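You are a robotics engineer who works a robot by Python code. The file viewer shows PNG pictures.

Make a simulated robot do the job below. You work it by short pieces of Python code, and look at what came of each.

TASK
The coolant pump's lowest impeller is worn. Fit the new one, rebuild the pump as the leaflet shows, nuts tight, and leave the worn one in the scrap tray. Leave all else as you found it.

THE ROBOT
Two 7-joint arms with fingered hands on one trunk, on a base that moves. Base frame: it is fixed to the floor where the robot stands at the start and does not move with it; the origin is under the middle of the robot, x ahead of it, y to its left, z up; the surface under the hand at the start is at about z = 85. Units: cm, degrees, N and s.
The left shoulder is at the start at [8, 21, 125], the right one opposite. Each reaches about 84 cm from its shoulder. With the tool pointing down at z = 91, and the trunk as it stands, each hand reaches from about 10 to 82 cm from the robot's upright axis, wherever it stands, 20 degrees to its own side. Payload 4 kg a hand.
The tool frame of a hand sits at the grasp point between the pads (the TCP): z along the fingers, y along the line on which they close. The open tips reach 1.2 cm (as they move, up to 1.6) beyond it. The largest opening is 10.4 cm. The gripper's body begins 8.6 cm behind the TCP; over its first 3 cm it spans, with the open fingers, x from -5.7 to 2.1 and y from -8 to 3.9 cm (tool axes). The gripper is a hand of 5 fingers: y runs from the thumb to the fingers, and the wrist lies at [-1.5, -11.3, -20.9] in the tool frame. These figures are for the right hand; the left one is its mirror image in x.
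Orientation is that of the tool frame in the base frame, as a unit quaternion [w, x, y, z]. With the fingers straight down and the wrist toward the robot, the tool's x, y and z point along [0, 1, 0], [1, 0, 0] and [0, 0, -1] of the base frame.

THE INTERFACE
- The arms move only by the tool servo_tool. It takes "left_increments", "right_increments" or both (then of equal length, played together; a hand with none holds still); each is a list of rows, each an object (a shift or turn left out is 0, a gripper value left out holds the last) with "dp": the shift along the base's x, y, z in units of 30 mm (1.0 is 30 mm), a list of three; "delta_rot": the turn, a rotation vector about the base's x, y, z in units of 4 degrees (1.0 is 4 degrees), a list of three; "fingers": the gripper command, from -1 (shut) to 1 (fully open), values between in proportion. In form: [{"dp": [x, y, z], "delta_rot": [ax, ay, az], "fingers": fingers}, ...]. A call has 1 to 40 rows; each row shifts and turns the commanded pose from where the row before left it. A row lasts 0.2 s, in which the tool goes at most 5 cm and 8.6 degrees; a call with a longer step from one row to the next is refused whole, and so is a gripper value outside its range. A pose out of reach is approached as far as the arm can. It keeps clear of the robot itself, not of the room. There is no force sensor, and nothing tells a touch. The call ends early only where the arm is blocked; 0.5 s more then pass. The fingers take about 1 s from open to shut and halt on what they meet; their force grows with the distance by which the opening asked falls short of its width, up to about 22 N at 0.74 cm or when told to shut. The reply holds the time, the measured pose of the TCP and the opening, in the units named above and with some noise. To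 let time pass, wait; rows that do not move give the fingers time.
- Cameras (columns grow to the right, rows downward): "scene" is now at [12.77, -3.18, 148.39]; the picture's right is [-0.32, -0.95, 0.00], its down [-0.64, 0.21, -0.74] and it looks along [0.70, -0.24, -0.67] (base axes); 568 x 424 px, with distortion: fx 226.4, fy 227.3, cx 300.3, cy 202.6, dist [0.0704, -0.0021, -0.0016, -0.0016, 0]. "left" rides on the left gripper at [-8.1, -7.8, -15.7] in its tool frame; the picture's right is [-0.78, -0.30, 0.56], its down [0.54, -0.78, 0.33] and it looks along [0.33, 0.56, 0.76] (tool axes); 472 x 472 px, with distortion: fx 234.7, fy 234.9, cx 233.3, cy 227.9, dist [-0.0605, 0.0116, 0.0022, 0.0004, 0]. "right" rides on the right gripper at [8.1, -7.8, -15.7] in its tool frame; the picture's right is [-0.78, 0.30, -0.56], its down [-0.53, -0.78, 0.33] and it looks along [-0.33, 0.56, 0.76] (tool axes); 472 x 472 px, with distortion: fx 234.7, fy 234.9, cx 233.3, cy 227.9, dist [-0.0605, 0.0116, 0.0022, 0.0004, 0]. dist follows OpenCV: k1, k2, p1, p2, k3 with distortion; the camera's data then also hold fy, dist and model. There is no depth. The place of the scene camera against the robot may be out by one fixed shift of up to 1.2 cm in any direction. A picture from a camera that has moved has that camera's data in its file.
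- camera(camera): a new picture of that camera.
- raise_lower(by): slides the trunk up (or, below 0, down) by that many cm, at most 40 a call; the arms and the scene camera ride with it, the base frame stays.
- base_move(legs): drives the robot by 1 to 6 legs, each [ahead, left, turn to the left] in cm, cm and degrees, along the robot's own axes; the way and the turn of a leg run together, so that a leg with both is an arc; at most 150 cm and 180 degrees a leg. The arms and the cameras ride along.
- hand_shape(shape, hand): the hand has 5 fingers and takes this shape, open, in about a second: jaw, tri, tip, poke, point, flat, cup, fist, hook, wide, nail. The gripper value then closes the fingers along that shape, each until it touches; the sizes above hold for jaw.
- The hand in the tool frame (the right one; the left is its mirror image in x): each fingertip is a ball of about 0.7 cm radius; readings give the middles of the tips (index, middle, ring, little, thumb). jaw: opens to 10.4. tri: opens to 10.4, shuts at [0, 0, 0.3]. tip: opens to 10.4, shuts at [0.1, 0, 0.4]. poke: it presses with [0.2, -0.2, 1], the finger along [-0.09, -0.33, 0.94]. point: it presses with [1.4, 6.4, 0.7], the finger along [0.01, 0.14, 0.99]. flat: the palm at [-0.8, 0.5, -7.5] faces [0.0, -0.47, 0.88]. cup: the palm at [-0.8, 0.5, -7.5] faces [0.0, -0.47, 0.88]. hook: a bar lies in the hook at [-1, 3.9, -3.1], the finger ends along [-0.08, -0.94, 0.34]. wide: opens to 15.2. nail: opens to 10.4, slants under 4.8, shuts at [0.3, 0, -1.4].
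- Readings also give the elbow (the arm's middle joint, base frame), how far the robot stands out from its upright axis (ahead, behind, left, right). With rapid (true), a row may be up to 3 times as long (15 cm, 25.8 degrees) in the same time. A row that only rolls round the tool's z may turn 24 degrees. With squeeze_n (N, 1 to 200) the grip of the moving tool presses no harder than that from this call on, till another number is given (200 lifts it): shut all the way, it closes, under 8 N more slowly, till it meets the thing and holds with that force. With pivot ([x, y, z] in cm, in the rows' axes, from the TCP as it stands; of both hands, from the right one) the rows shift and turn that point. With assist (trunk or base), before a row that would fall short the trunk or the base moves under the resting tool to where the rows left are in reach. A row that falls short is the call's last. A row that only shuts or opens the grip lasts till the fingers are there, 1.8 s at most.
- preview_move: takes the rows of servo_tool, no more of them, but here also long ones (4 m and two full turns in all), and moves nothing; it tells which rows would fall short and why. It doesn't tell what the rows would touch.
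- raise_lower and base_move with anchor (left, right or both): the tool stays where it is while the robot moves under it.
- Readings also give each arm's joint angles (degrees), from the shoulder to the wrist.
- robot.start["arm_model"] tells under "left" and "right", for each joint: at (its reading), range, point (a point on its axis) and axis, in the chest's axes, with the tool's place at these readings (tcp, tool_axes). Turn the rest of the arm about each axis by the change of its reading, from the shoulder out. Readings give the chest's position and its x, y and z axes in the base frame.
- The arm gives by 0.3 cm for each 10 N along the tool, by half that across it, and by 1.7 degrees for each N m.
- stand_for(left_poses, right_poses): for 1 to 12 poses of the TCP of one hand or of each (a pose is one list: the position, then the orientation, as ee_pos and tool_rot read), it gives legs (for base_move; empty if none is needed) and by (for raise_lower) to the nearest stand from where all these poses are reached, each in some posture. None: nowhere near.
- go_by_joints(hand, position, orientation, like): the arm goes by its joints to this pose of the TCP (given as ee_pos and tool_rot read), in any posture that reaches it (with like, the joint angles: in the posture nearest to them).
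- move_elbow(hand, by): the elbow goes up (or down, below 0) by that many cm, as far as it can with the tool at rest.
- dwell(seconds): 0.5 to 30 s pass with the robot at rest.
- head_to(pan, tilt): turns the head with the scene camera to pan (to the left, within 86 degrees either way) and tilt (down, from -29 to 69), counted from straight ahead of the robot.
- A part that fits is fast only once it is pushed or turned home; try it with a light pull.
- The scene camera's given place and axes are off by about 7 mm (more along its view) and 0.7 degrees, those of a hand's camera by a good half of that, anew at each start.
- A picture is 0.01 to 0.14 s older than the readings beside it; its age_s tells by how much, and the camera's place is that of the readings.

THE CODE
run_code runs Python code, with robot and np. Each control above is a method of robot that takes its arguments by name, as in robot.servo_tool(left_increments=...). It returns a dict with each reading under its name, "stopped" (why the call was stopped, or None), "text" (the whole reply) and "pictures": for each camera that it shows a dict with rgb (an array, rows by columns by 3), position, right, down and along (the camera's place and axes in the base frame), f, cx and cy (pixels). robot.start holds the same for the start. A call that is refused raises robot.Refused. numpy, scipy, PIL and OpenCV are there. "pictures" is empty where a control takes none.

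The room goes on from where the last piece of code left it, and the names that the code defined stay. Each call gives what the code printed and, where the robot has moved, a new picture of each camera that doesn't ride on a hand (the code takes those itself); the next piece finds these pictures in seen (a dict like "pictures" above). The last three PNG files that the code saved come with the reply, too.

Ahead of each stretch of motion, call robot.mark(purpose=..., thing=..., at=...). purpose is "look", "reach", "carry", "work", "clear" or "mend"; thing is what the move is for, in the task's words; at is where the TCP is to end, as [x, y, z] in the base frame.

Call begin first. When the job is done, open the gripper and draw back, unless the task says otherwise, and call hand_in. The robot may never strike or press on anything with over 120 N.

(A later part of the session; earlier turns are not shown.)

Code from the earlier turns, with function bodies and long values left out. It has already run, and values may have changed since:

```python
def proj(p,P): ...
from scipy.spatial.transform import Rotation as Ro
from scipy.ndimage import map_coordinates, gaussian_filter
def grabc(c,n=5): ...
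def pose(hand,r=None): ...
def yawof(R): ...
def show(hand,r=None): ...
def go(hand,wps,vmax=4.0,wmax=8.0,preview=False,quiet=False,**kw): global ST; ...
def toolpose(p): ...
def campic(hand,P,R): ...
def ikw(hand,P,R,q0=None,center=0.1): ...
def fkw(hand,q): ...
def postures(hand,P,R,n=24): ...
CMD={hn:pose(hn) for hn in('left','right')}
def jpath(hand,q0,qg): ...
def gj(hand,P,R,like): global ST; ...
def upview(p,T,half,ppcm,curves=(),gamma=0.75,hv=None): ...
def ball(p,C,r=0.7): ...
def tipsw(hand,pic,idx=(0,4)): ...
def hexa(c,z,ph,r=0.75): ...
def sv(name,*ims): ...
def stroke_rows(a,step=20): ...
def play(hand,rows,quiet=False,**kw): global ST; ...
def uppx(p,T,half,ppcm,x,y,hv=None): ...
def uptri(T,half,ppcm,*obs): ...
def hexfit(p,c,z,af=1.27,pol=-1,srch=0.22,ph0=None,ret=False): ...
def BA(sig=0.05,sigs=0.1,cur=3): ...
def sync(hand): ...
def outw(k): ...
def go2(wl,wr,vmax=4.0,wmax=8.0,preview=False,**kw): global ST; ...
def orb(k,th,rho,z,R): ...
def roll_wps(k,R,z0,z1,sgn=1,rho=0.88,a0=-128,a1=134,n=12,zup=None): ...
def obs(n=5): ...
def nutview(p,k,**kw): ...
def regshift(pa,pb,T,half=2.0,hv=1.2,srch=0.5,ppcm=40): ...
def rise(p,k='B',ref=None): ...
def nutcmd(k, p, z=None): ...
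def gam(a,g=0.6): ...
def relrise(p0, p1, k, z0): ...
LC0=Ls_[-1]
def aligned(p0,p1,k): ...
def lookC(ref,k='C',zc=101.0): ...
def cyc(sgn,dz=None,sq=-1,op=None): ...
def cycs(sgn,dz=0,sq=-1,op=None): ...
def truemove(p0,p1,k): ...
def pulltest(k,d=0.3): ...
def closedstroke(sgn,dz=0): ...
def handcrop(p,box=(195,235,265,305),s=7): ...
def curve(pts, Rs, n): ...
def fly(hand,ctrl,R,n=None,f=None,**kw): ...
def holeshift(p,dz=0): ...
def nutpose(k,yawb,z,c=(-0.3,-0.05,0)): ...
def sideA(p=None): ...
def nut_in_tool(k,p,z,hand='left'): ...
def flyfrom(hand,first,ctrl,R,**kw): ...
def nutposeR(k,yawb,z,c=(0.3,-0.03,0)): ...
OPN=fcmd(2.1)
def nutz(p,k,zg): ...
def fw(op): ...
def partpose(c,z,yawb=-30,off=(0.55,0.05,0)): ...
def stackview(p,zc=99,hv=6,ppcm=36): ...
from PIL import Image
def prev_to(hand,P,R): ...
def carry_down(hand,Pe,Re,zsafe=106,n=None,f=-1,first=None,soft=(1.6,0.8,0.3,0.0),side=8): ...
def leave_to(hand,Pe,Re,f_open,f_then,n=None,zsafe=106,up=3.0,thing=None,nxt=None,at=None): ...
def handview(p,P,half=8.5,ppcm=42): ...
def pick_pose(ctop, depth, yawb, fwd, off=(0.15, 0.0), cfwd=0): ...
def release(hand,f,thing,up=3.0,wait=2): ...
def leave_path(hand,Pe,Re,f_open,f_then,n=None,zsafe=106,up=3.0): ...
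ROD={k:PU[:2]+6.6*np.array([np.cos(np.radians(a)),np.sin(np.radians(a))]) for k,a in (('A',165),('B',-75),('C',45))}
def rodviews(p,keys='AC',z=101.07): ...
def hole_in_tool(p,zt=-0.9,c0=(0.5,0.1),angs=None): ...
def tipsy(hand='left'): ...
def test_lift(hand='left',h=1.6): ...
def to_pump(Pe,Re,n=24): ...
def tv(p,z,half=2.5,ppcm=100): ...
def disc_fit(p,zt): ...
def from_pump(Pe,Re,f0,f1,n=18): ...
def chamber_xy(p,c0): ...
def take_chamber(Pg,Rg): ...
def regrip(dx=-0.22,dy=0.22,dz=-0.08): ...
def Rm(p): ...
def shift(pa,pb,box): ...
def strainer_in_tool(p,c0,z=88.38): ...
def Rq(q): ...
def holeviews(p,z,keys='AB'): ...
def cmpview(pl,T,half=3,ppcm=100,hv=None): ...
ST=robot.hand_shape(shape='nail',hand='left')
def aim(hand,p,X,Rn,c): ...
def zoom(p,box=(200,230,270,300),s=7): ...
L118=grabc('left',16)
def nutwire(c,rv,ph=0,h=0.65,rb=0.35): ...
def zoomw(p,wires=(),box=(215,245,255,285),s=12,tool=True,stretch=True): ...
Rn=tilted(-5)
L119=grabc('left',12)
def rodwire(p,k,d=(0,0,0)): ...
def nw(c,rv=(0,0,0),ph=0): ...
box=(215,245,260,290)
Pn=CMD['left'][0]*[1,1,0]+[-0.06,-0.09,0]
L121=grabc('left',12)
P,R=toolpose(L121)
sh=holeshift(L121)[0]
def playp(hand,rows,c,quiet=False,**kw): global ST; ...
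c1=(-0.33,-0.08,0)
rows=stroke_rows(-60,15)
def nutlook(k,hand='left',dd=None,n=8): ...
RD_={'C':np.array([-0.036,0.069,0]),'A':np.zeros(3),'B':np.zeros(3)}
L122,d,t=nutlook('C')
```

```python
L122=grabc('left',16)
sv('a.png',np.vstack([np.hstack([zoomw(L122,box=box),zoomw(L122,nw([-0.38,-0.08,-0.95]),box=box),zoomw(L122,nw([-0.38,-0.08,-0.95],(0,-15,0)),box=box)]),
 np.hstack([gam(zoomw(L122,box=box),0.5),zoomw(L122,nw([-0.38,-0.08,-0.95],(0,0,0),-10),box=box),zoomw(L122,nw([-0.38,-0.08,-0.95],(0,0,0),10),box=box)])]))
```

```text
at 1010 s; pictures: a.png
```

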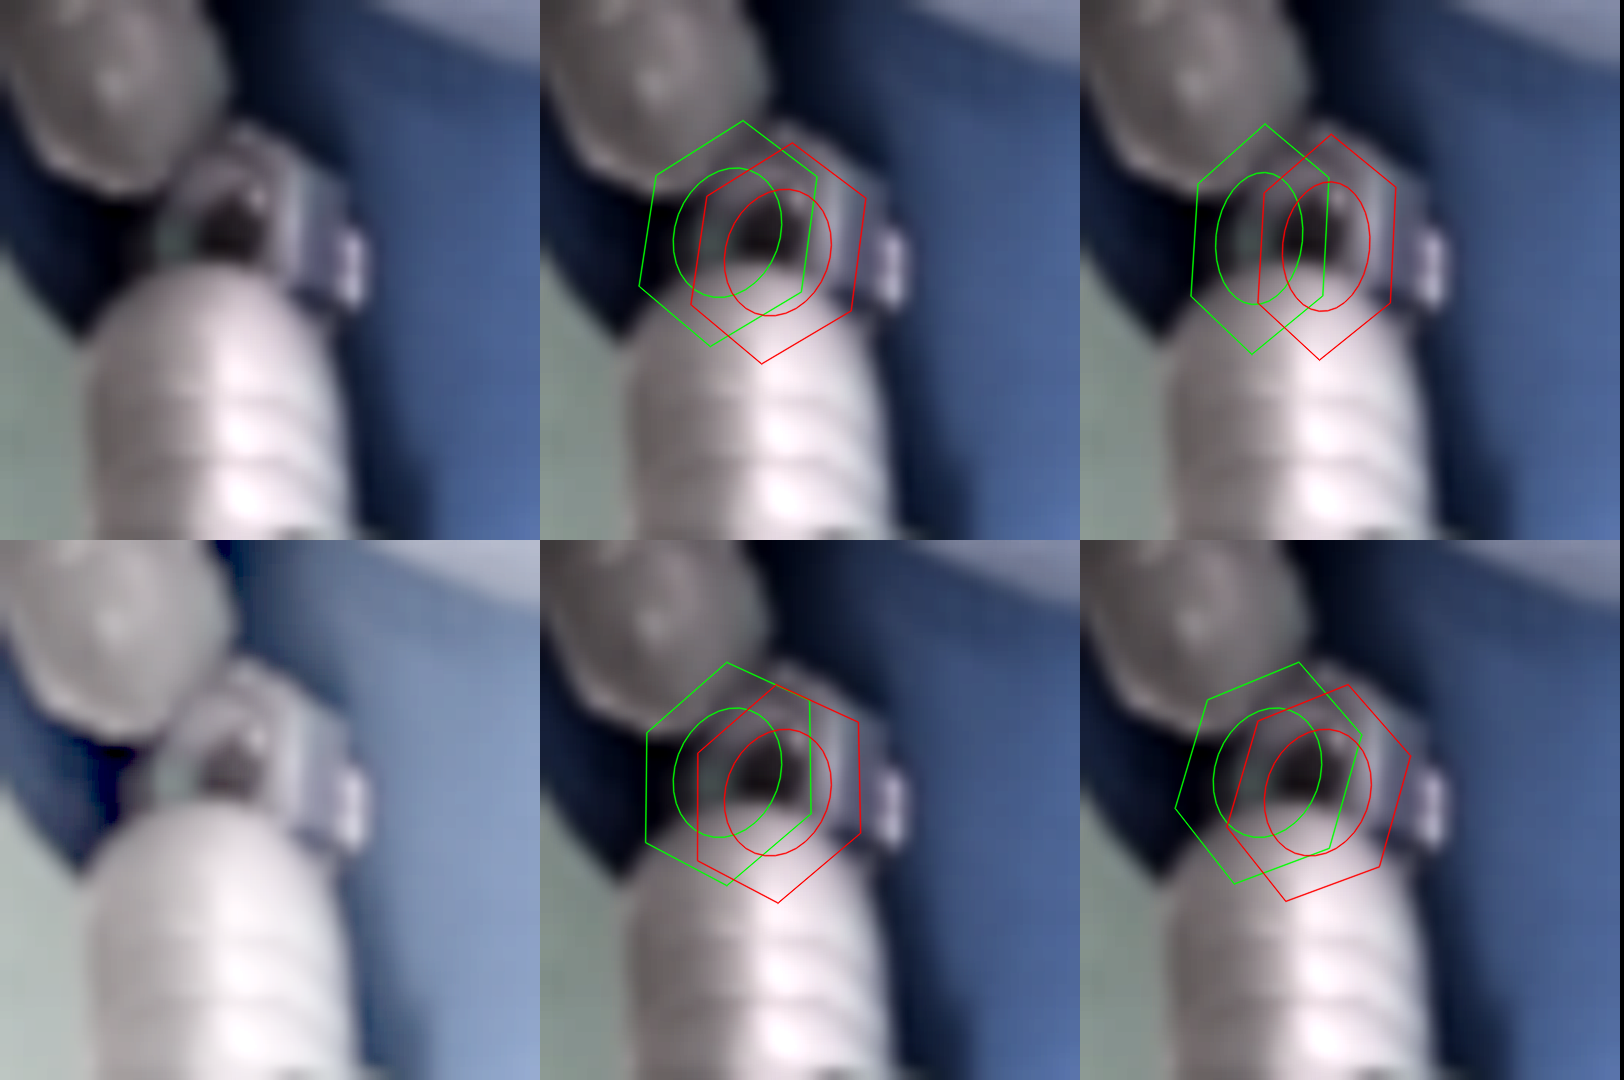

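```python
cL=(-0.3,0.04,0)
playp('left',[{'dp':[0,0,-0.1/3]},{'fingers':OPN}],c1,quiet=True)
print(ST['left_fingertips'][0],ST['left_fingertips'][4])
L123,d,t=nutlook('C')
sv('a.png',L123['rgb'],np.hstack([gam(zoomw(L123,box=box),0.7),zoomw(L123,rodwire(L123,'C',d),box=box),zoomw(L123,nw(t+[0,0,-0.03]),box=box)]))
```

```text
[-0.23, 1.77, -1.3] [-0.2, -1.89, -1.55]
TCPz 100.07 rod in tool [-0.44 -0.05 -1.  ] n 37 tips [-0.23, 1.77, -1.3] [-0.2, -1.89, -1.55] open 2.13
at 1011 s; pictures: scene
```

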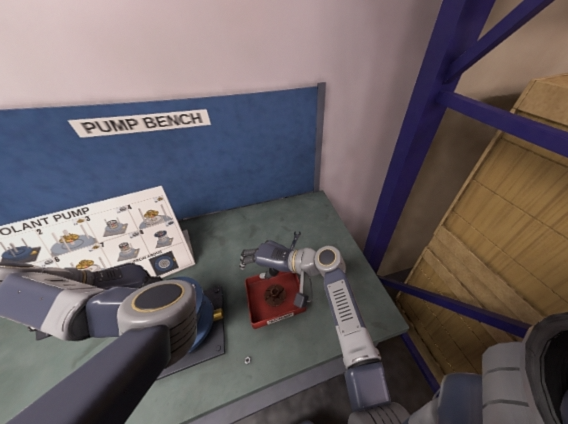

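```python
sv('b.png',np.hstack([gam(zoomw(L123,box=box),0.7),zoomw(L123,rodwire(L123,'C',d),box=box),zoomw(L123,nw(t+[0,0,-0.03]),box=box)]))
print(hexfit(L123,np.r_[ROD['C'],0]+d,101.4,pol=0 if False else -1),np.r_[ROD['C'],0]+d)
```

```text
(array([ 82.23,  -1.17, 101.4 ]), np.float64(17.2), np.float64(1.372), 0.006) [82.35 -1.15 -0.  ]
at 1011 s; pictures: b.png
```

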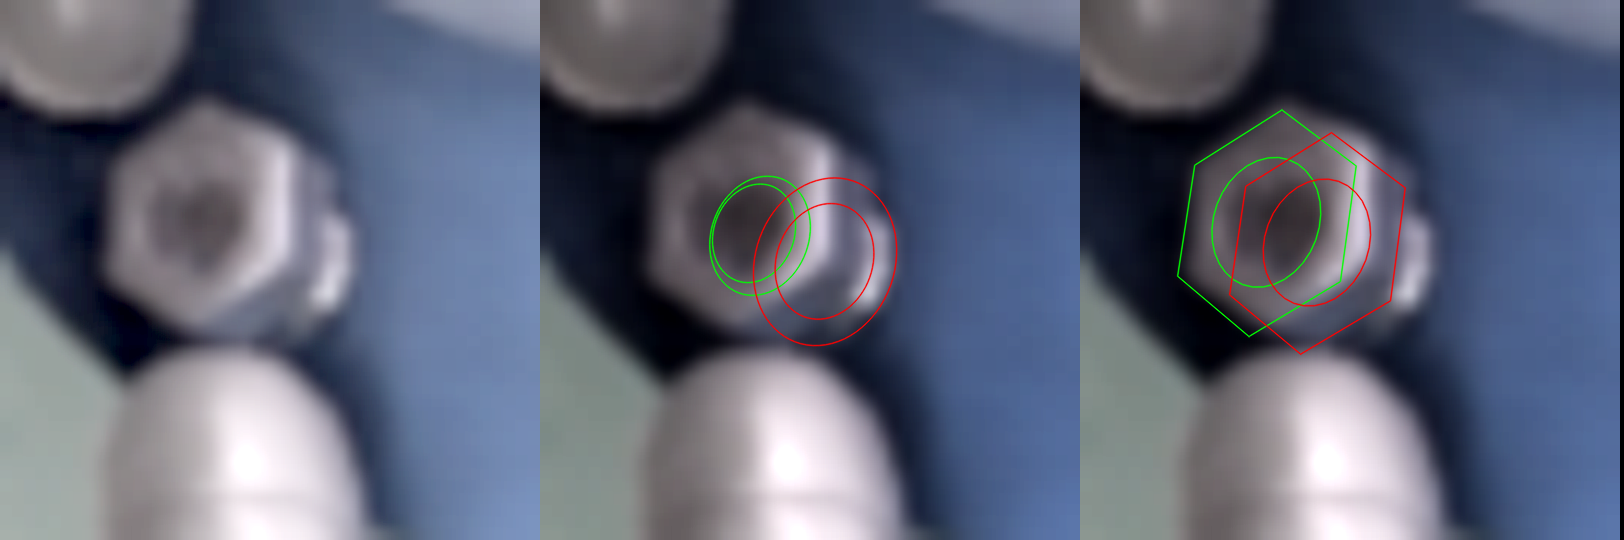

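```python
P,R=CMD['left'];X=P+R@np.array(c1)+[-0.06,-0.03,0];X[2]=99.68
dP=X-(P+R@np.array(cL))
back=stroke_rows(60,20)
for r_ in back:r_['dp']=[float(a) for a in dP/9]
rows=back+[{'fingers':-1}]+stroke_rows(-60,20)+[{'fingers':OPN}]
playp('left',rows,cL,squeeze_n=200)
L124,d,t=nutlook('C');print(hexfit(L124,np.r_[ROD['C'],0]+d,101.35),np.r_[ROD['C'],0]+d)
sv('c.png',np.hstack([gam(zoomw(L124,box=box),0.7),zoomw(L124,rodwire(L124,'C',d),box=box),zoomw(L124,nw(t+[0,0,0.02]),box=box)]))
```

```text
left t 1015.6 P [82.94 -0.88 99.77] err [-0.06  0.21  0.09] yaw -79.9 rerr [0.23 0.02 0.1 ] open 2.23 q [-16.9, 61.3, 84.7, 70.6, -28.6, -103.0, -116.9]  
TCPz 99.73 rod in tool [-0.43  0.07 -1.34] n 37 tips [-0.24, 1.77, -1.4] [-0.2, -1.89, -1.55] open 2.23
(array([ 82.33,  -1.19, 101.35]), np.float64(16.4), np.float64(1.366), 0.009) [82.44 -1.18 -0.  ]
at 1016 s; pictures: scene, c.png
```

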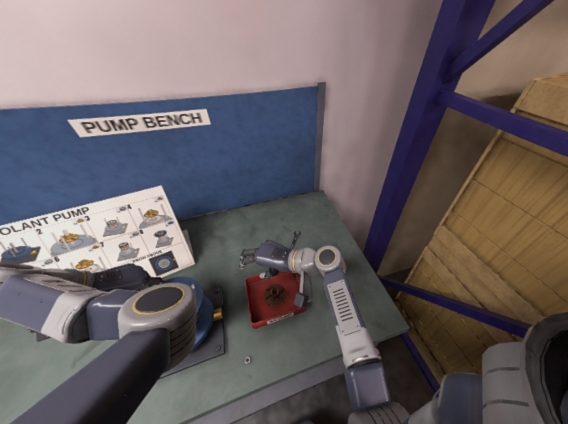

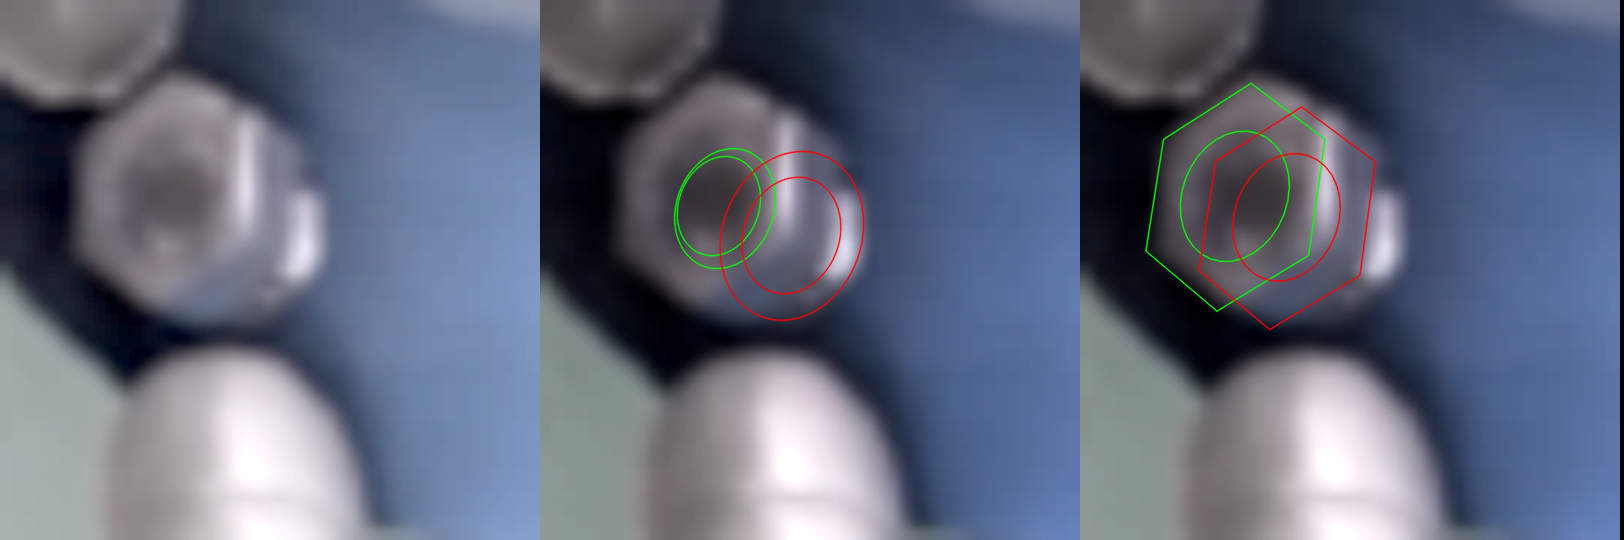

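```python
def nuth(p,k,zg,ref=None):
    sh=holeshift(p)[0];c=np.r_[ROD[k],0]+RD_[k]+sh
    r_=hexfit(p,c,zg);v=r_[0]-p['position'];v=v[:2]/-v[2];dd=r_[0][:2]-c[:2]
    return 'top z %.3f'%(zg+float(dd@v/(v@v))),'phase',r_[1],'af',r_[2],'res',r_[3],'cross %.2f'%float((v[0]*dd[1]-v[1]*dd[0])/np.linalg.norm(v))
def cyc_rows(n,dP=None):
    rows=[]
    for i in range(n):
        back=stroke_rows(60,20)
        if i==0 and dP is not None:
            for r_ in back:r_['dp']=[float(a) for a in np.array(dP)/9]
        rows+=back+[{'fingers':-1}]+stroke_rows(-60,20)+[{'fingers':OPN}]
    return rows
print(nuth(L123,'C',101.3),nuth(L124,'C',101.3))
R=CMD['left'][1]
playp('left',cyc_rows(5,R@np.array([-0.07,0.03,0])),cL)
L125,d,t=nutlook('C');print(nuth(L125,'C',101.2))
sv('a.png',np.hstack([gam(zoomw(L124,box=box),0.7),gam(zoomw(L125,box=box),0.7),zoomw(L125,rodwire(L125,'C',d),box=box)]))
```

```text
('top z 101.289', 'phase', np.float64(17.3), 'af', np.float64(1.385), 'res', 0.003, 'cross -0.09') ('top z 101.245', 'phase', np.float64(17.0), 'af', np.float64(1.371), 'res', 0.008, 'cross -0.07')
left t 1031.6 P [82.75 -1.03 99.63] err [-0.19  0.11 -0.05] yaw -79.9 rerr [ 0.12 -0.1   0.1 ] open 1.96 q [-17.1, 60.2, 83.7, 71.2, -27.1, -103.5, -116.4]  
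TCPz 99.56 rod in tool [-0.44  0.01 -1.51] n 37 tips [-0.39, 1.73, -1.39] [-0.34, -1.68, -1.65] open 1.96
('top z 101.320', 'phase', np.float64(12.6), 'af', np.float64(1.377), 'res', 0.007, 'cross 0.03')
at 1032 s; pictures: scene, a.png
```

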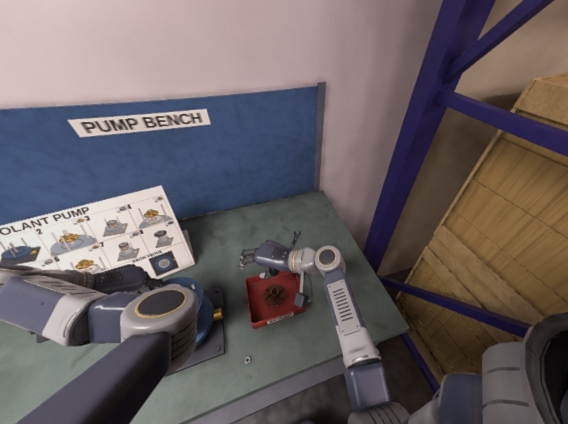

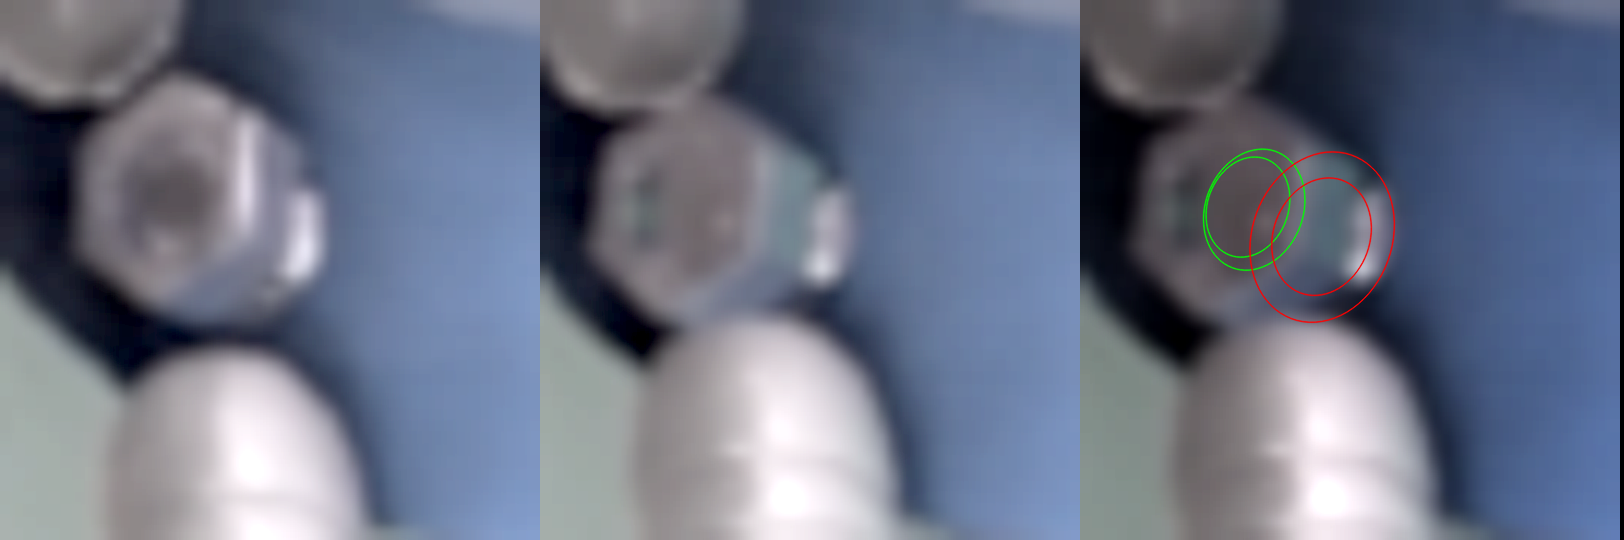

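```python
R=CMD['left'][1]
playp('left',cyc_rows(5,R@np.array([-0.04,0.0,0])+[0,0,0.03]),cL)
L126,d,t=nutlook('C');print(nuth(L126,'C',101.2))
sv('b.png',np.hstack([gam(zoomw(L125,box=box),0.7),gam(zoomw(L126,box=box),0.7),zoomw(L126,rodwire(L126,'C',d),box=box)]))
```

```text
left t 1048.4 P [82.71 -1.12 99.65] err [-0.19  0.02 -0.06] yaw -80.2 rerr [ 0.1   0.12 -0.24] open 2.26 q [-16.6, 58.1, 80.3, 71.0, -23.7, -104.7, -114.4]  
TCPz 99.56 rod in tool [-0.35  0.   -1.51] n 37 tips [-0.18, 1.83, -1.47] [-0.17, -1.87, -1.56] open 2.26
('top z 101.173', 'phase', np.float64(4.6), 'af', np.float64(1.373), 'res', 0.009, 'cross 0.01')
at 1048 s; pictures: scene, b.png
```

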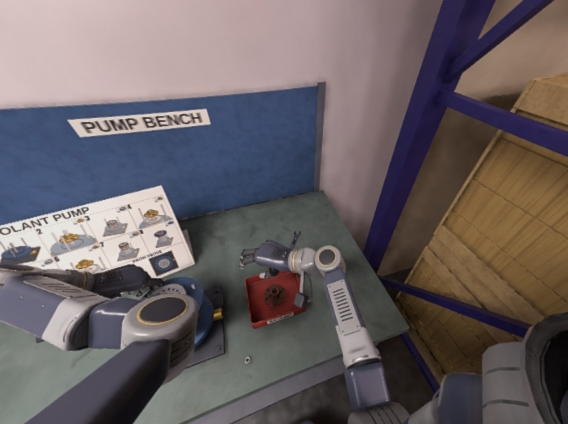

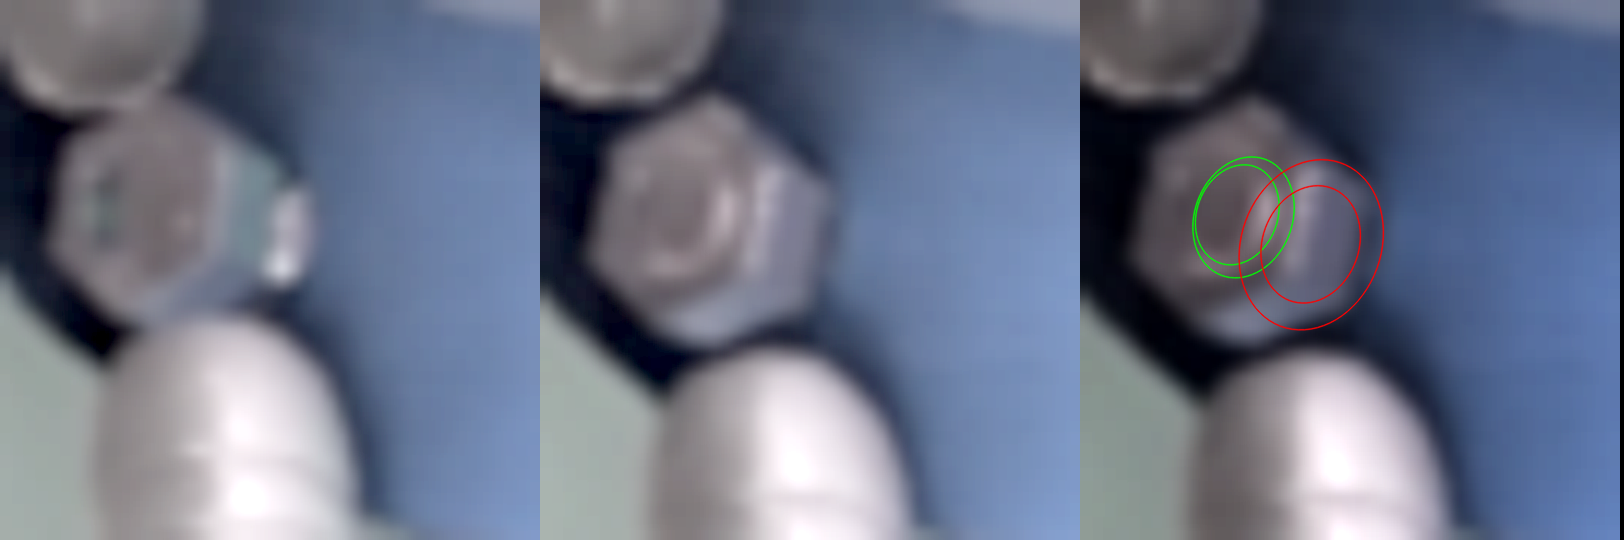

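```python
print([ (j['range']) for j in robot.start['arm_model']['left']['joints']] if 'joints' in robot.start['arm_model']['left'] else robot.start['arm_model']['left'].keys())
playp('left',cyc_rows(5),cL)
L127,d,t=nutlook('C');print(nuth(L127,'C',101.05))
if abs(t[0]+0.32)<0.17 and abs(t[1]-0.03)<0.17:
    playp('left',cyc_rows(5),cL)
L128,d,t=nutlook('C');print(nuth(L128,'C',100.95))
sv('c.png',np.hstack([gam(zoomw(L127,box=box),0.7),gam(zoomw(L128,box=box),0.7),zoomw(L128,rodwire(L128,'C',d),box=box)]))
```

```text
dict_keys(['at', 'range', 'point', 'axis', 'slides', 'tcp', 'tool_axes'])
left t 1065.5 P [82.72 -1.01 99.67] err [-0.18  0.13 -0.04] yaw -80.1 rerr [ 0.12 -0.1  -0.13] open 2.09 q [-16.6, 56.8, 78.5, 71.4, -21.3, -105.1, -113.3]  
TCPz 99.58 rod in tool [-0.38 -0.07 -1.49] n 37 tips [-0.31, 1.79, -1.23] [-0.17, -1.87, -1.56] open 2.09
('top z 100.598', 'phase', np.float64(14.3), 'af', np.float64(1.309), 'res', 0.012, 'cross 0.06')
left t 1082.9 P [82.72 -1.16 99.62] err [-0.18 -0.02 -0.09] yaw -80.1 rerr [ 0.33  0.14 -0.13] open 2.28 q [-16.1, 55.0, 75.4, 71.1, -18.5, -105.7, -111.1]  
TCPz 99.64 rod in tool [-0.34 -0.09 -1.43] n 37 tips [-0.19, 1.91, -1.36] [-0.33, -1.93, -1.47] open 2.28
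('top z 101.136', 'phase', np.float64(21.5), 'af', np.float64(1.174), 'res', 0.027, 'cross -0.10')
at 1083 s; pictures: scene, c.png
```

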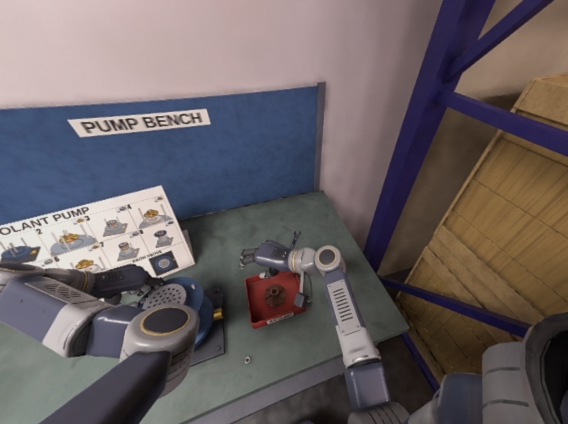

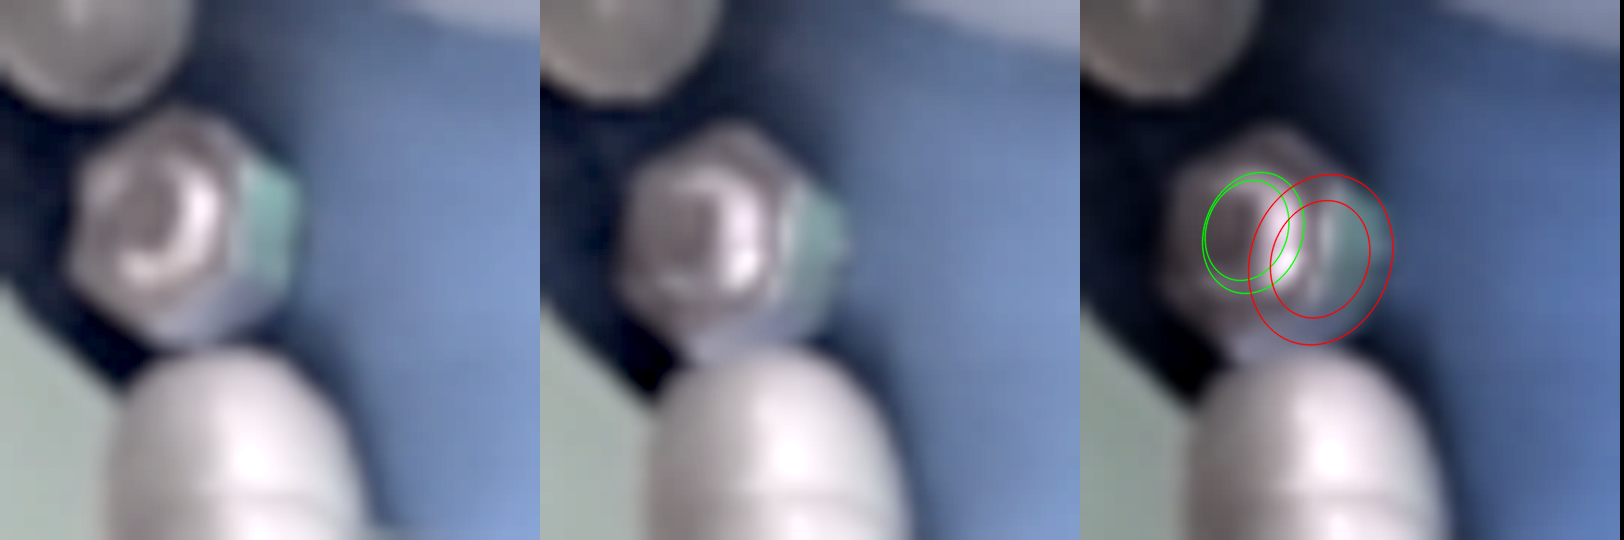

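```python
from scipy.spatial import ConvexHull
from scipy.optimize import minimize
def nutmodel(c,zt,ph,h=0.62,af=1.3):
    a=np.radians(ph+60*np.arange(6));r_=af/np.sqrt(3)
    top=np.c_[c[0]+r_*np.cos(a),c[1]+r_*np.sin(a),np.full(6,zt)];return top,top-[0,0,h]
def nutfit(p,k,zg,fixz=True,c0=None):
    c0=(np.r_[ROD[k],0]+RD_[k]+holeshift(p)[0])[:2] if c0 is None else np.array(c0[:2])
    im=p['rgb'].astype(float);g=gaussian_filter(np.log(im[...,0]+25),0.45)
    def edges(x):
        top,bot=nutmodel(x[:2],zg,x[2]);uv=proj(p,np.vstack([top,bot]));hv=ConvexHull(uv).vertices;H=uv[hv];cen=H.mean(0);S=[];N=[]
        for i in range(len(H)):
            a,b=H[i],H[(i+1)%len(H)];L=np.linalg.norm(b-a);n=np.array([b[1]-a[1],a[0]-b[0]])/L
            if n@(a-cen)<0:n=-n
            m=int(max(1,L/1.0))
            for s in (np.arange(m)+0.5)/m:S.append(a+(b-a)*s);N.append(n)
        return np.array(S),np.array(N)
    def score(x):
        S,N=edges(x);f=lambda Q:map_coordinates(g,[Q[:,1],Q[:,0]],order=1)
        dd=f(S-0.7*N)-f(S+0.7*N);return -np.mean(np.tanh(dd/0.25))
    best=min(((score([c0[0]+dx,c0[1]+dy,ph]),dx,dy,ph) for dx in(-.16,-.08,0,.08,.16) for dy in(-.16,-.08,0,.08,.16) for ph in range(0,60,5)))
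    x0=np.array([c0[0]+best[1],c0[1]+best[2],best[3]])
    f=minimize(score,x0,method='Nelder-Mead',options={'initial_simplex':np.vstack([x0,x0+np.diag([.04,.04,3])])});x=f.x
    v=np.r_[x[:2],zg]-p['position'];v=v[:2]/-v[2];dd=x[:2]-c0
    z=zg+float(dd@v/(v@v));P,R=toolpose(p)
    top,bot=nutmodel(x[:2],zg,x[2]);w_=[(np.vstack([top,top[:1]])-P)@R]*2+[(np.vstack([bot,bot[:1]])-P)@R]*2
    print('nut',k,'top z %.2f phase %.1f cross %.2f score %.2f'%(z,x[2]%60,(v[0]*dd[1]-v[1]*dd[0])/np.linalg.norm(v),-f.fun),'in tool',(R.T@(np.r_[x[:2],zg]-P))[:2])
    return w_,z,x[2]%60
box=(210,242,252,284)
ims=[]
for p,zg in ((L124,101.3),(L125,101.3),(L126,101.15),(L127,101.05),(L128,101.0),(LC0,100.87)):
    w_,z,ph=nutfit(p,'C',zg);ims.append(gam(zoomw(p,w_,box=box),0.7))
sv('a.png',np.vstack([np.hstack(ims[:3]),np.hstack(ims[3:])]))
```

```text
nut C top z 101.15 phase 15.6 cross -0.06 score 0.78 in tool [-0.55  0.03]
nut C top z 101.23 phase 22.6 cross 0.04 score 0.49 in tool [-0.45 -0.06]
nut C top z 101.23 phase 2.4 cross 0.04 score 0.88 in tool [-0.28  0.02]
nut C top z 101.19 phase 5.1 cross -0.01 score 0.84 in tool [-0.32  0.02]
nut C top z 101.10 phase 6.6 cross 0.04 score 0.67 in tool [-0.26 -0.06]
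nut C top z 100.99 phase 9.7 cross -0.07 score 0.72 in tool [-0.26  0.11]
at 1083 s; pictures: a.png
```

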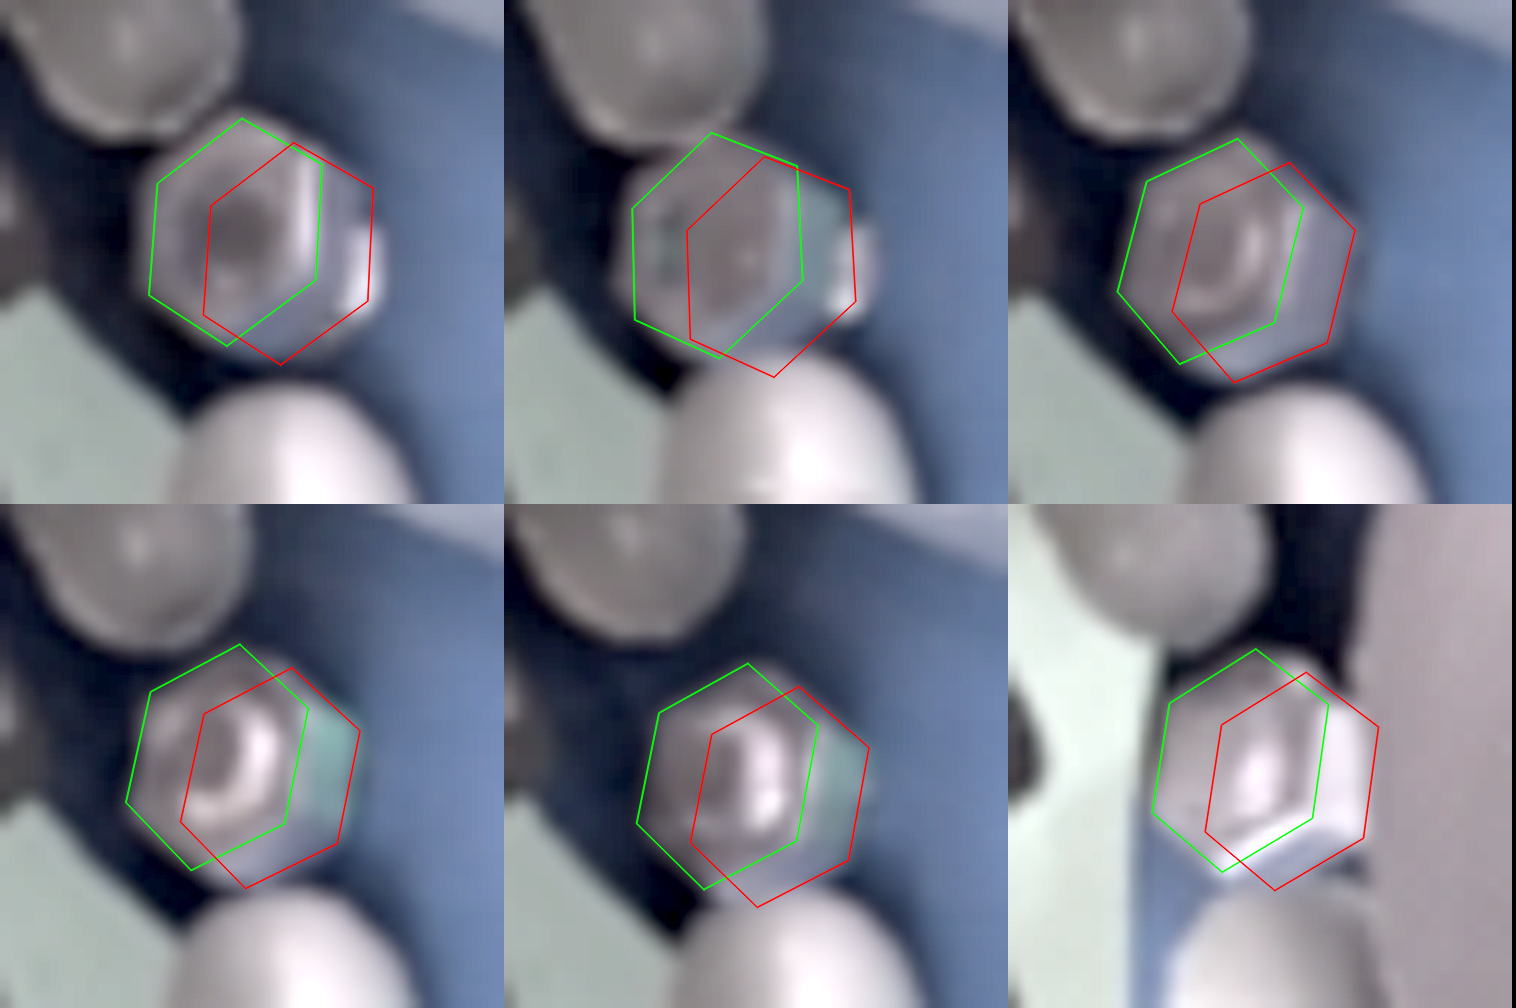

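```python
def strokecheck(k,zg,nmax,ph_ref,hand='left',c=cL,bx=None,tol=13):
    ims=[]
    for i in range(nmax):
        playp(hand,cyc_rows(1),c,quiet=True)
        p,d,t=nutlook(k,hand);w_,z,ph=nutfit(p,k,zg);ims.append(gam(zoomw(p,w_,box=bx or box,s=9),0.7))
        if abs((ph-ph_ref+30)%60-30)>tol or ST['stopped']:break
    return p,ims
L129,ims=strokecheck('C',100.9,4,7)
sv('b.png',*ims)
```

```text
TCPz 99.75 rod in tool [-0.32  0.18 -1.32] n 37 tips [-0.19, 1.91, -1.36] [-0.26, -1.99, -1.44] open 2.23
nut C top z 101.09 phase 7.8 cross 0.11 score 0.76 in tool [-0.14  0.22]
TCPz 99.60 rod in tool [-0.39 -0.03 -1.47] n 37 tips [-0.37, 1.75, -1.4] [-0.27, -1.77, -1.51] open 2.19
nut C top z 101.08 phase 14.2 cross 0.04 score 0.68 in tool [-0.26  0.05]
TCPz 99.60 rod in tool [-0.35  0.01 -1.47] n 37 tips [-0.24, 1.76, -1.45] [-0.17, -1.9, -1.49] open 2.19
nut C top z 100.98 phase 10.9 cross 0.01 score 0.76 in tool [-0.3   0.05]
TCPz 99.75 rod in tool [-0.21  0.08 -1.32] n 37 tips [-0.22, 1.76, -1.33] [-0.21, -1.84, -1.46] open 2.11
nut C top z 100.81 phase 14.9 cross 0.01 score 0.59 in tool [-0.25  0.03]
at 1099 s; pictures: scene, b.png
```

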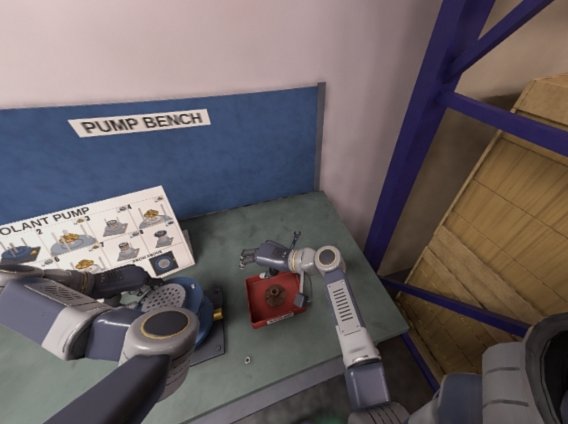

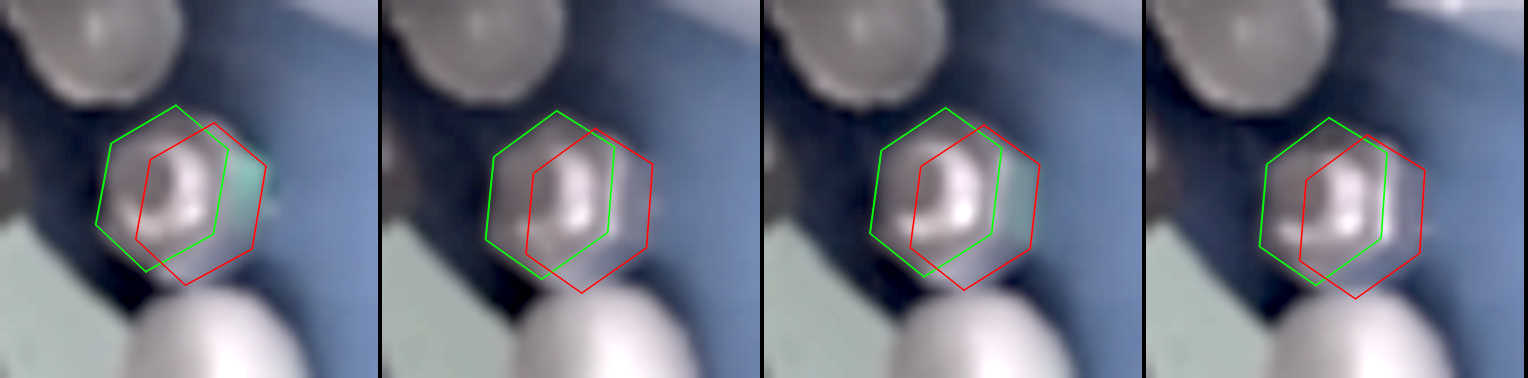

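```python
L130,ims=strokecheck('C',100.87,2,10,tol=10)
sv('c.png',*ims)
```

```text
TCPz 99.70 rod in tool [-0.22 -0.03 -1.37] n 37 tips [-0.22, 1.76, -1.33] [-0.32, -1.77, -1.36] open 2.05
nut C top z 100.84 phase 33.8 cross -0.09 score 0.57 in tool [-0.3   0.01]
at 1103 s; pictures: scene, c.png
```

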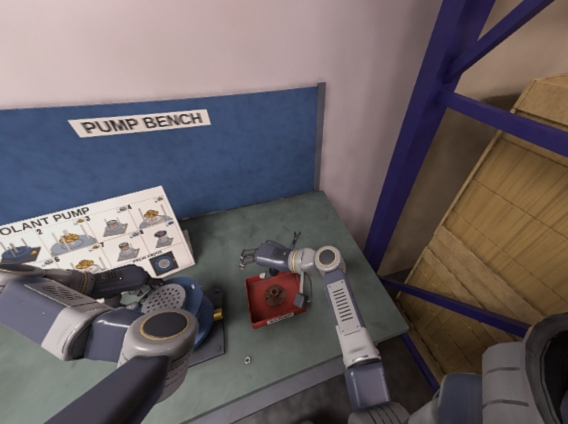

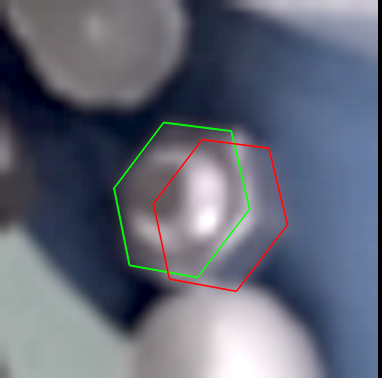

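```python
def crop(p,b,s): return np.array(Image.fromarray(p['rgb']).crop(b).resize(((b[2]-b[0])*s,(b[3]-b[1])*s),Image.LANCZOS))
sv('a.png',crop(L118,(70,30,230,195),6),crop(L119,(60,30,280,250),4))
```

```text
at 1103 s; pictures: a.png
```

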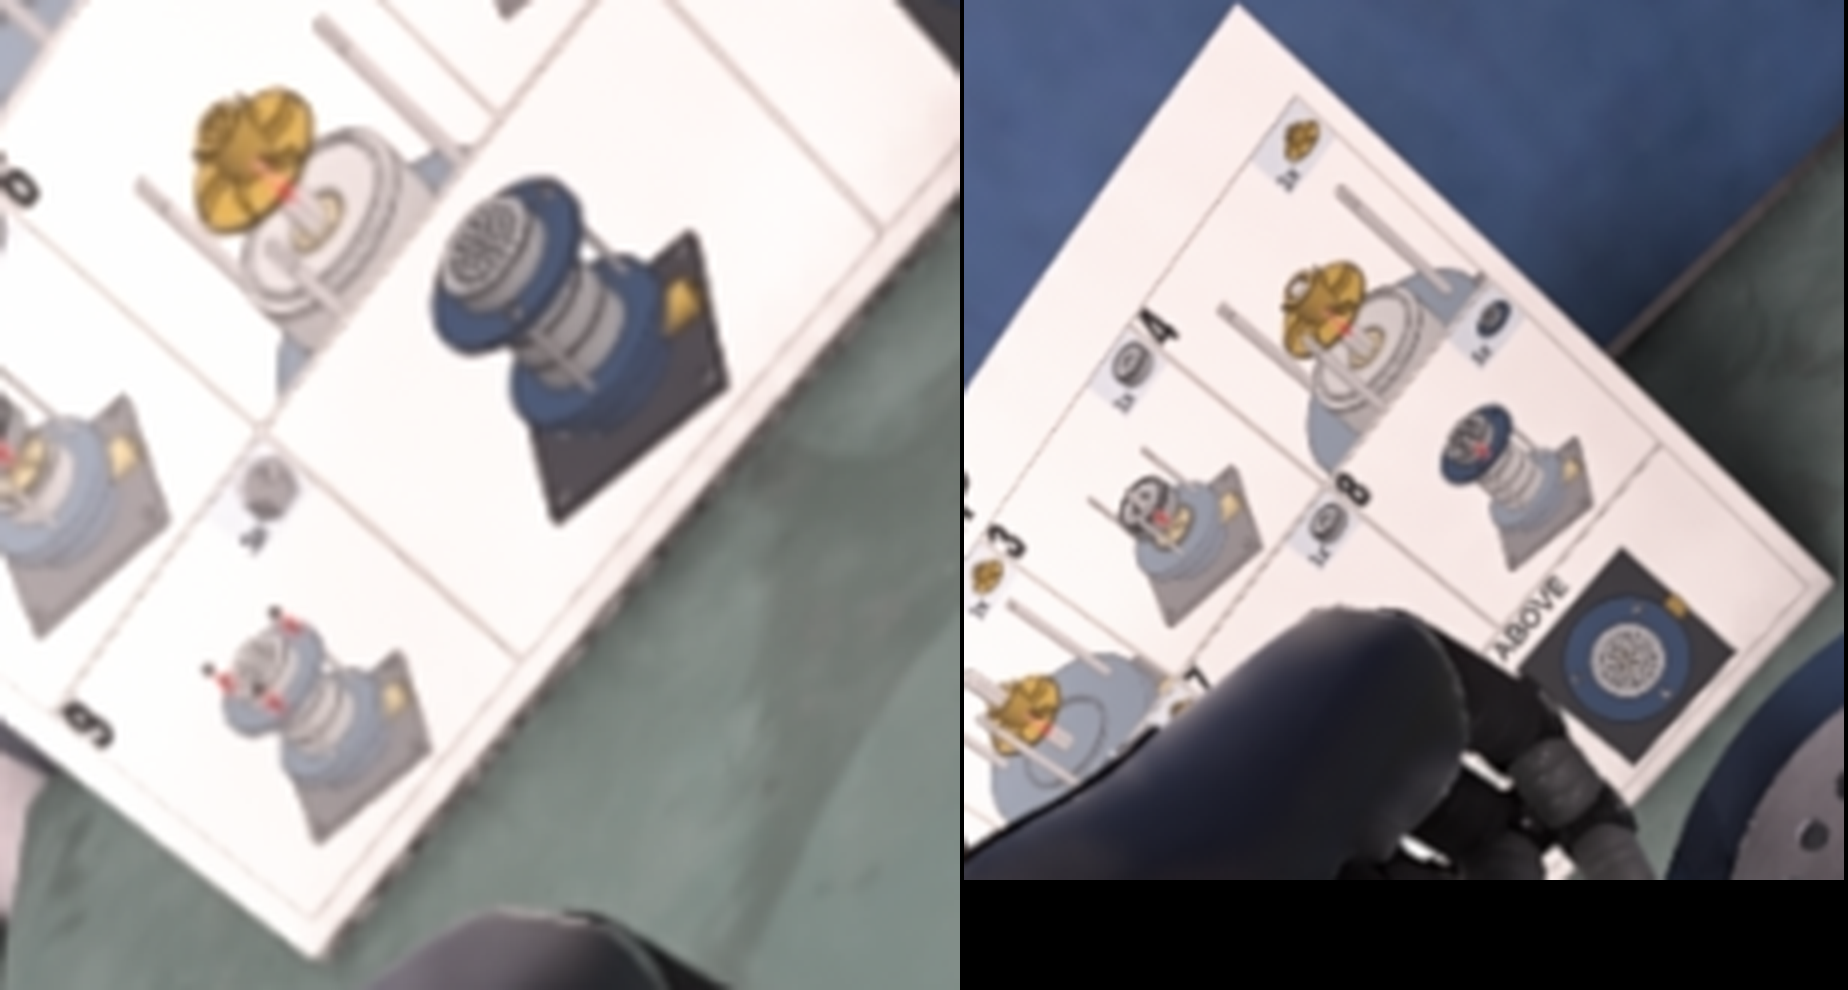

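```python
print(robot.start['arm_model']['left']['range'])
rows=stroke_rows(24,12)+[{'fingers':-1}]+stroke_rows(-30,6)
print(robot.preview_move(left_increments=rows)['text'].split('\n')[0])
playp('left',rows,cL)
p1,d,t=nutlook('C')
playp('left',[{'fingers':OPN}],cL,quiet=True)
L131,d,t=nutlook('C',n=14);w_,z,ph=nutfit(L131,'C',100.87)
sv('b.png',gam(zoomw(p1,box=box),0.7),gam(zoomw(L131,box=box),0.7),gam(zoomw(L131,w_,box=box),0.7))
```

```text
[[-107.0, 107.0], [-66.0, 124.0], [-147.0, 147.0], [2.0, 147.0], [-164.0, 164.0], [-115.0, 115.0], [-172.0, 172.0]]
every row is in reach
left t 1106.0 P [82.85 -1.3  99.83] err [-0.06 -0.13  0.12] yaw -85.6 rerr [0.11 0.   0.36] open 0.64 q [-13.5, 54.2, 71.0, 67.8, -16.5, -108.0, -113.2]  
TCPz 99.74 rod in tool [-0.38 -0.18 -1.33] n 37 tips [-0.23, 1.03, -1.28] [-0.57, -1.28, -1.53] open 0.64
TCPz 99.60 rod in tool [-0.49 -0.03 -1.47] n 37 tips [-0.22, 2.11, -1.4] [-0.3, -1.9, -1.58] open 2.49
nut C top z 100.95 phase 12.2 cross -0.04 score 0.82 in tool [-0.47  0.04]
at 1107 s; pictures: scene, b.png
```

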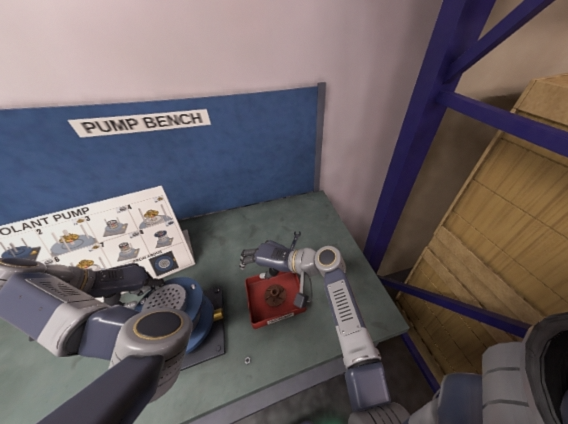

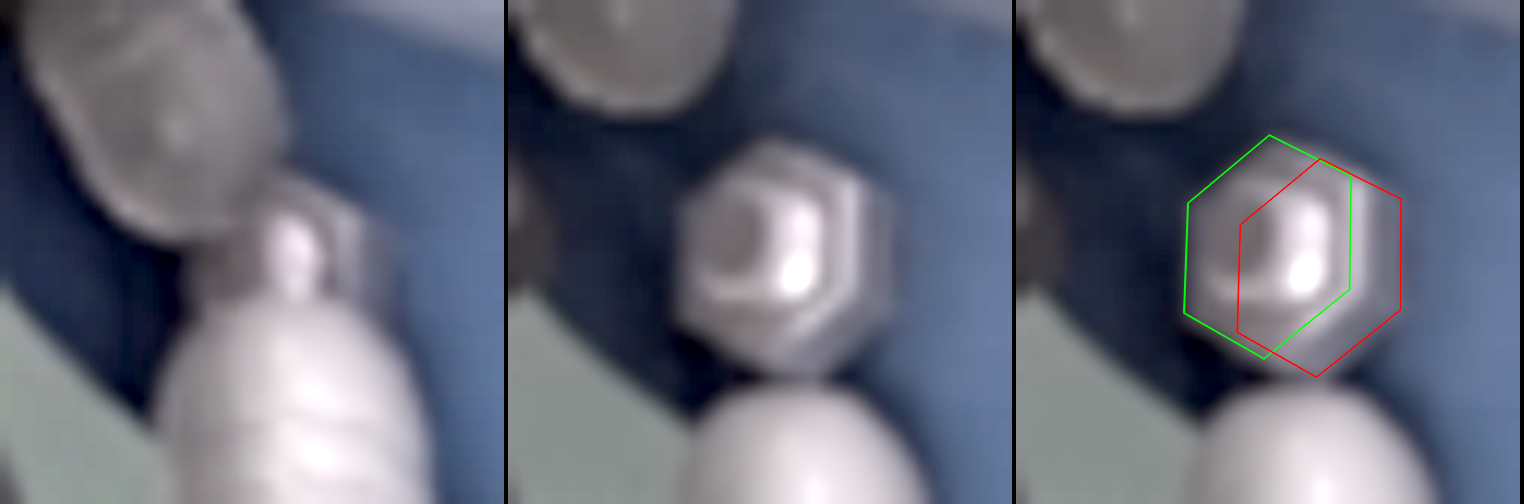

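```python
def tstroke(k,back,fwd,hand='left',c=cL,dP=None,step=10,zg=100.87,bx=None):
    b=stroke_rows(back,22)
    if dP is not None:
        for r_ in b:r_['dp']=[float(a) for a in np.array(dP)/3/len(b)]
    playp(hand,b+[{'fingers':-1}]+stroke_rows(-fwd,step),c)
    p1,d,t=nutlook(k,hand,n=4)
    playp(hand,[{'fingers':OPN}],c,quiet=True)
    p,d,t=nutlook(k,hand,n=14);w_,z,ph=nutfit(p,k,zg);bx=bx or box
    print('lag %.1f'%((ph-30-yawof(toolpose(p)[1])+30)%60-30))
    return p,[gam(zoomw(p1,box=bx),0.7),gam(zoomw(p,box=bx),0.7),gam(zoomw(p,w_,box=bx),0.7)]
L132,ims=tstroke('C',66,60);sv('c.png',*ims)
```

```text
left t 1111.2 P [82.7  -1.24 99.74] err [-0.2  -0.1   0.03] yaw -80.4 rerr [ 0.    0.   -0.36] open 0.57 q [-15.4, 53.5, 72.7, 71.0, -15.6, -106.4, -109.7]  
TCPz 99.69 rod in tool [-0.24 -0.16 -1.38] n 37 tips [-0.4, 0.91, -1.18] [-0.29, -1.3, -1.47] open 0.57
TCPz 99.55 rod in tool [-0.23 -0.12 -1.52] n 37 tips [-0.13, 1.83, -1.43] [-0.28, -1.84, -1.48] open 2.25
nut C top z 100.79 phase 16.8 cross -0.16 score 0.62 in tool [-0.39 -0.05]
lag 6.9
at 1113 s; pictures: scene, c.png
```

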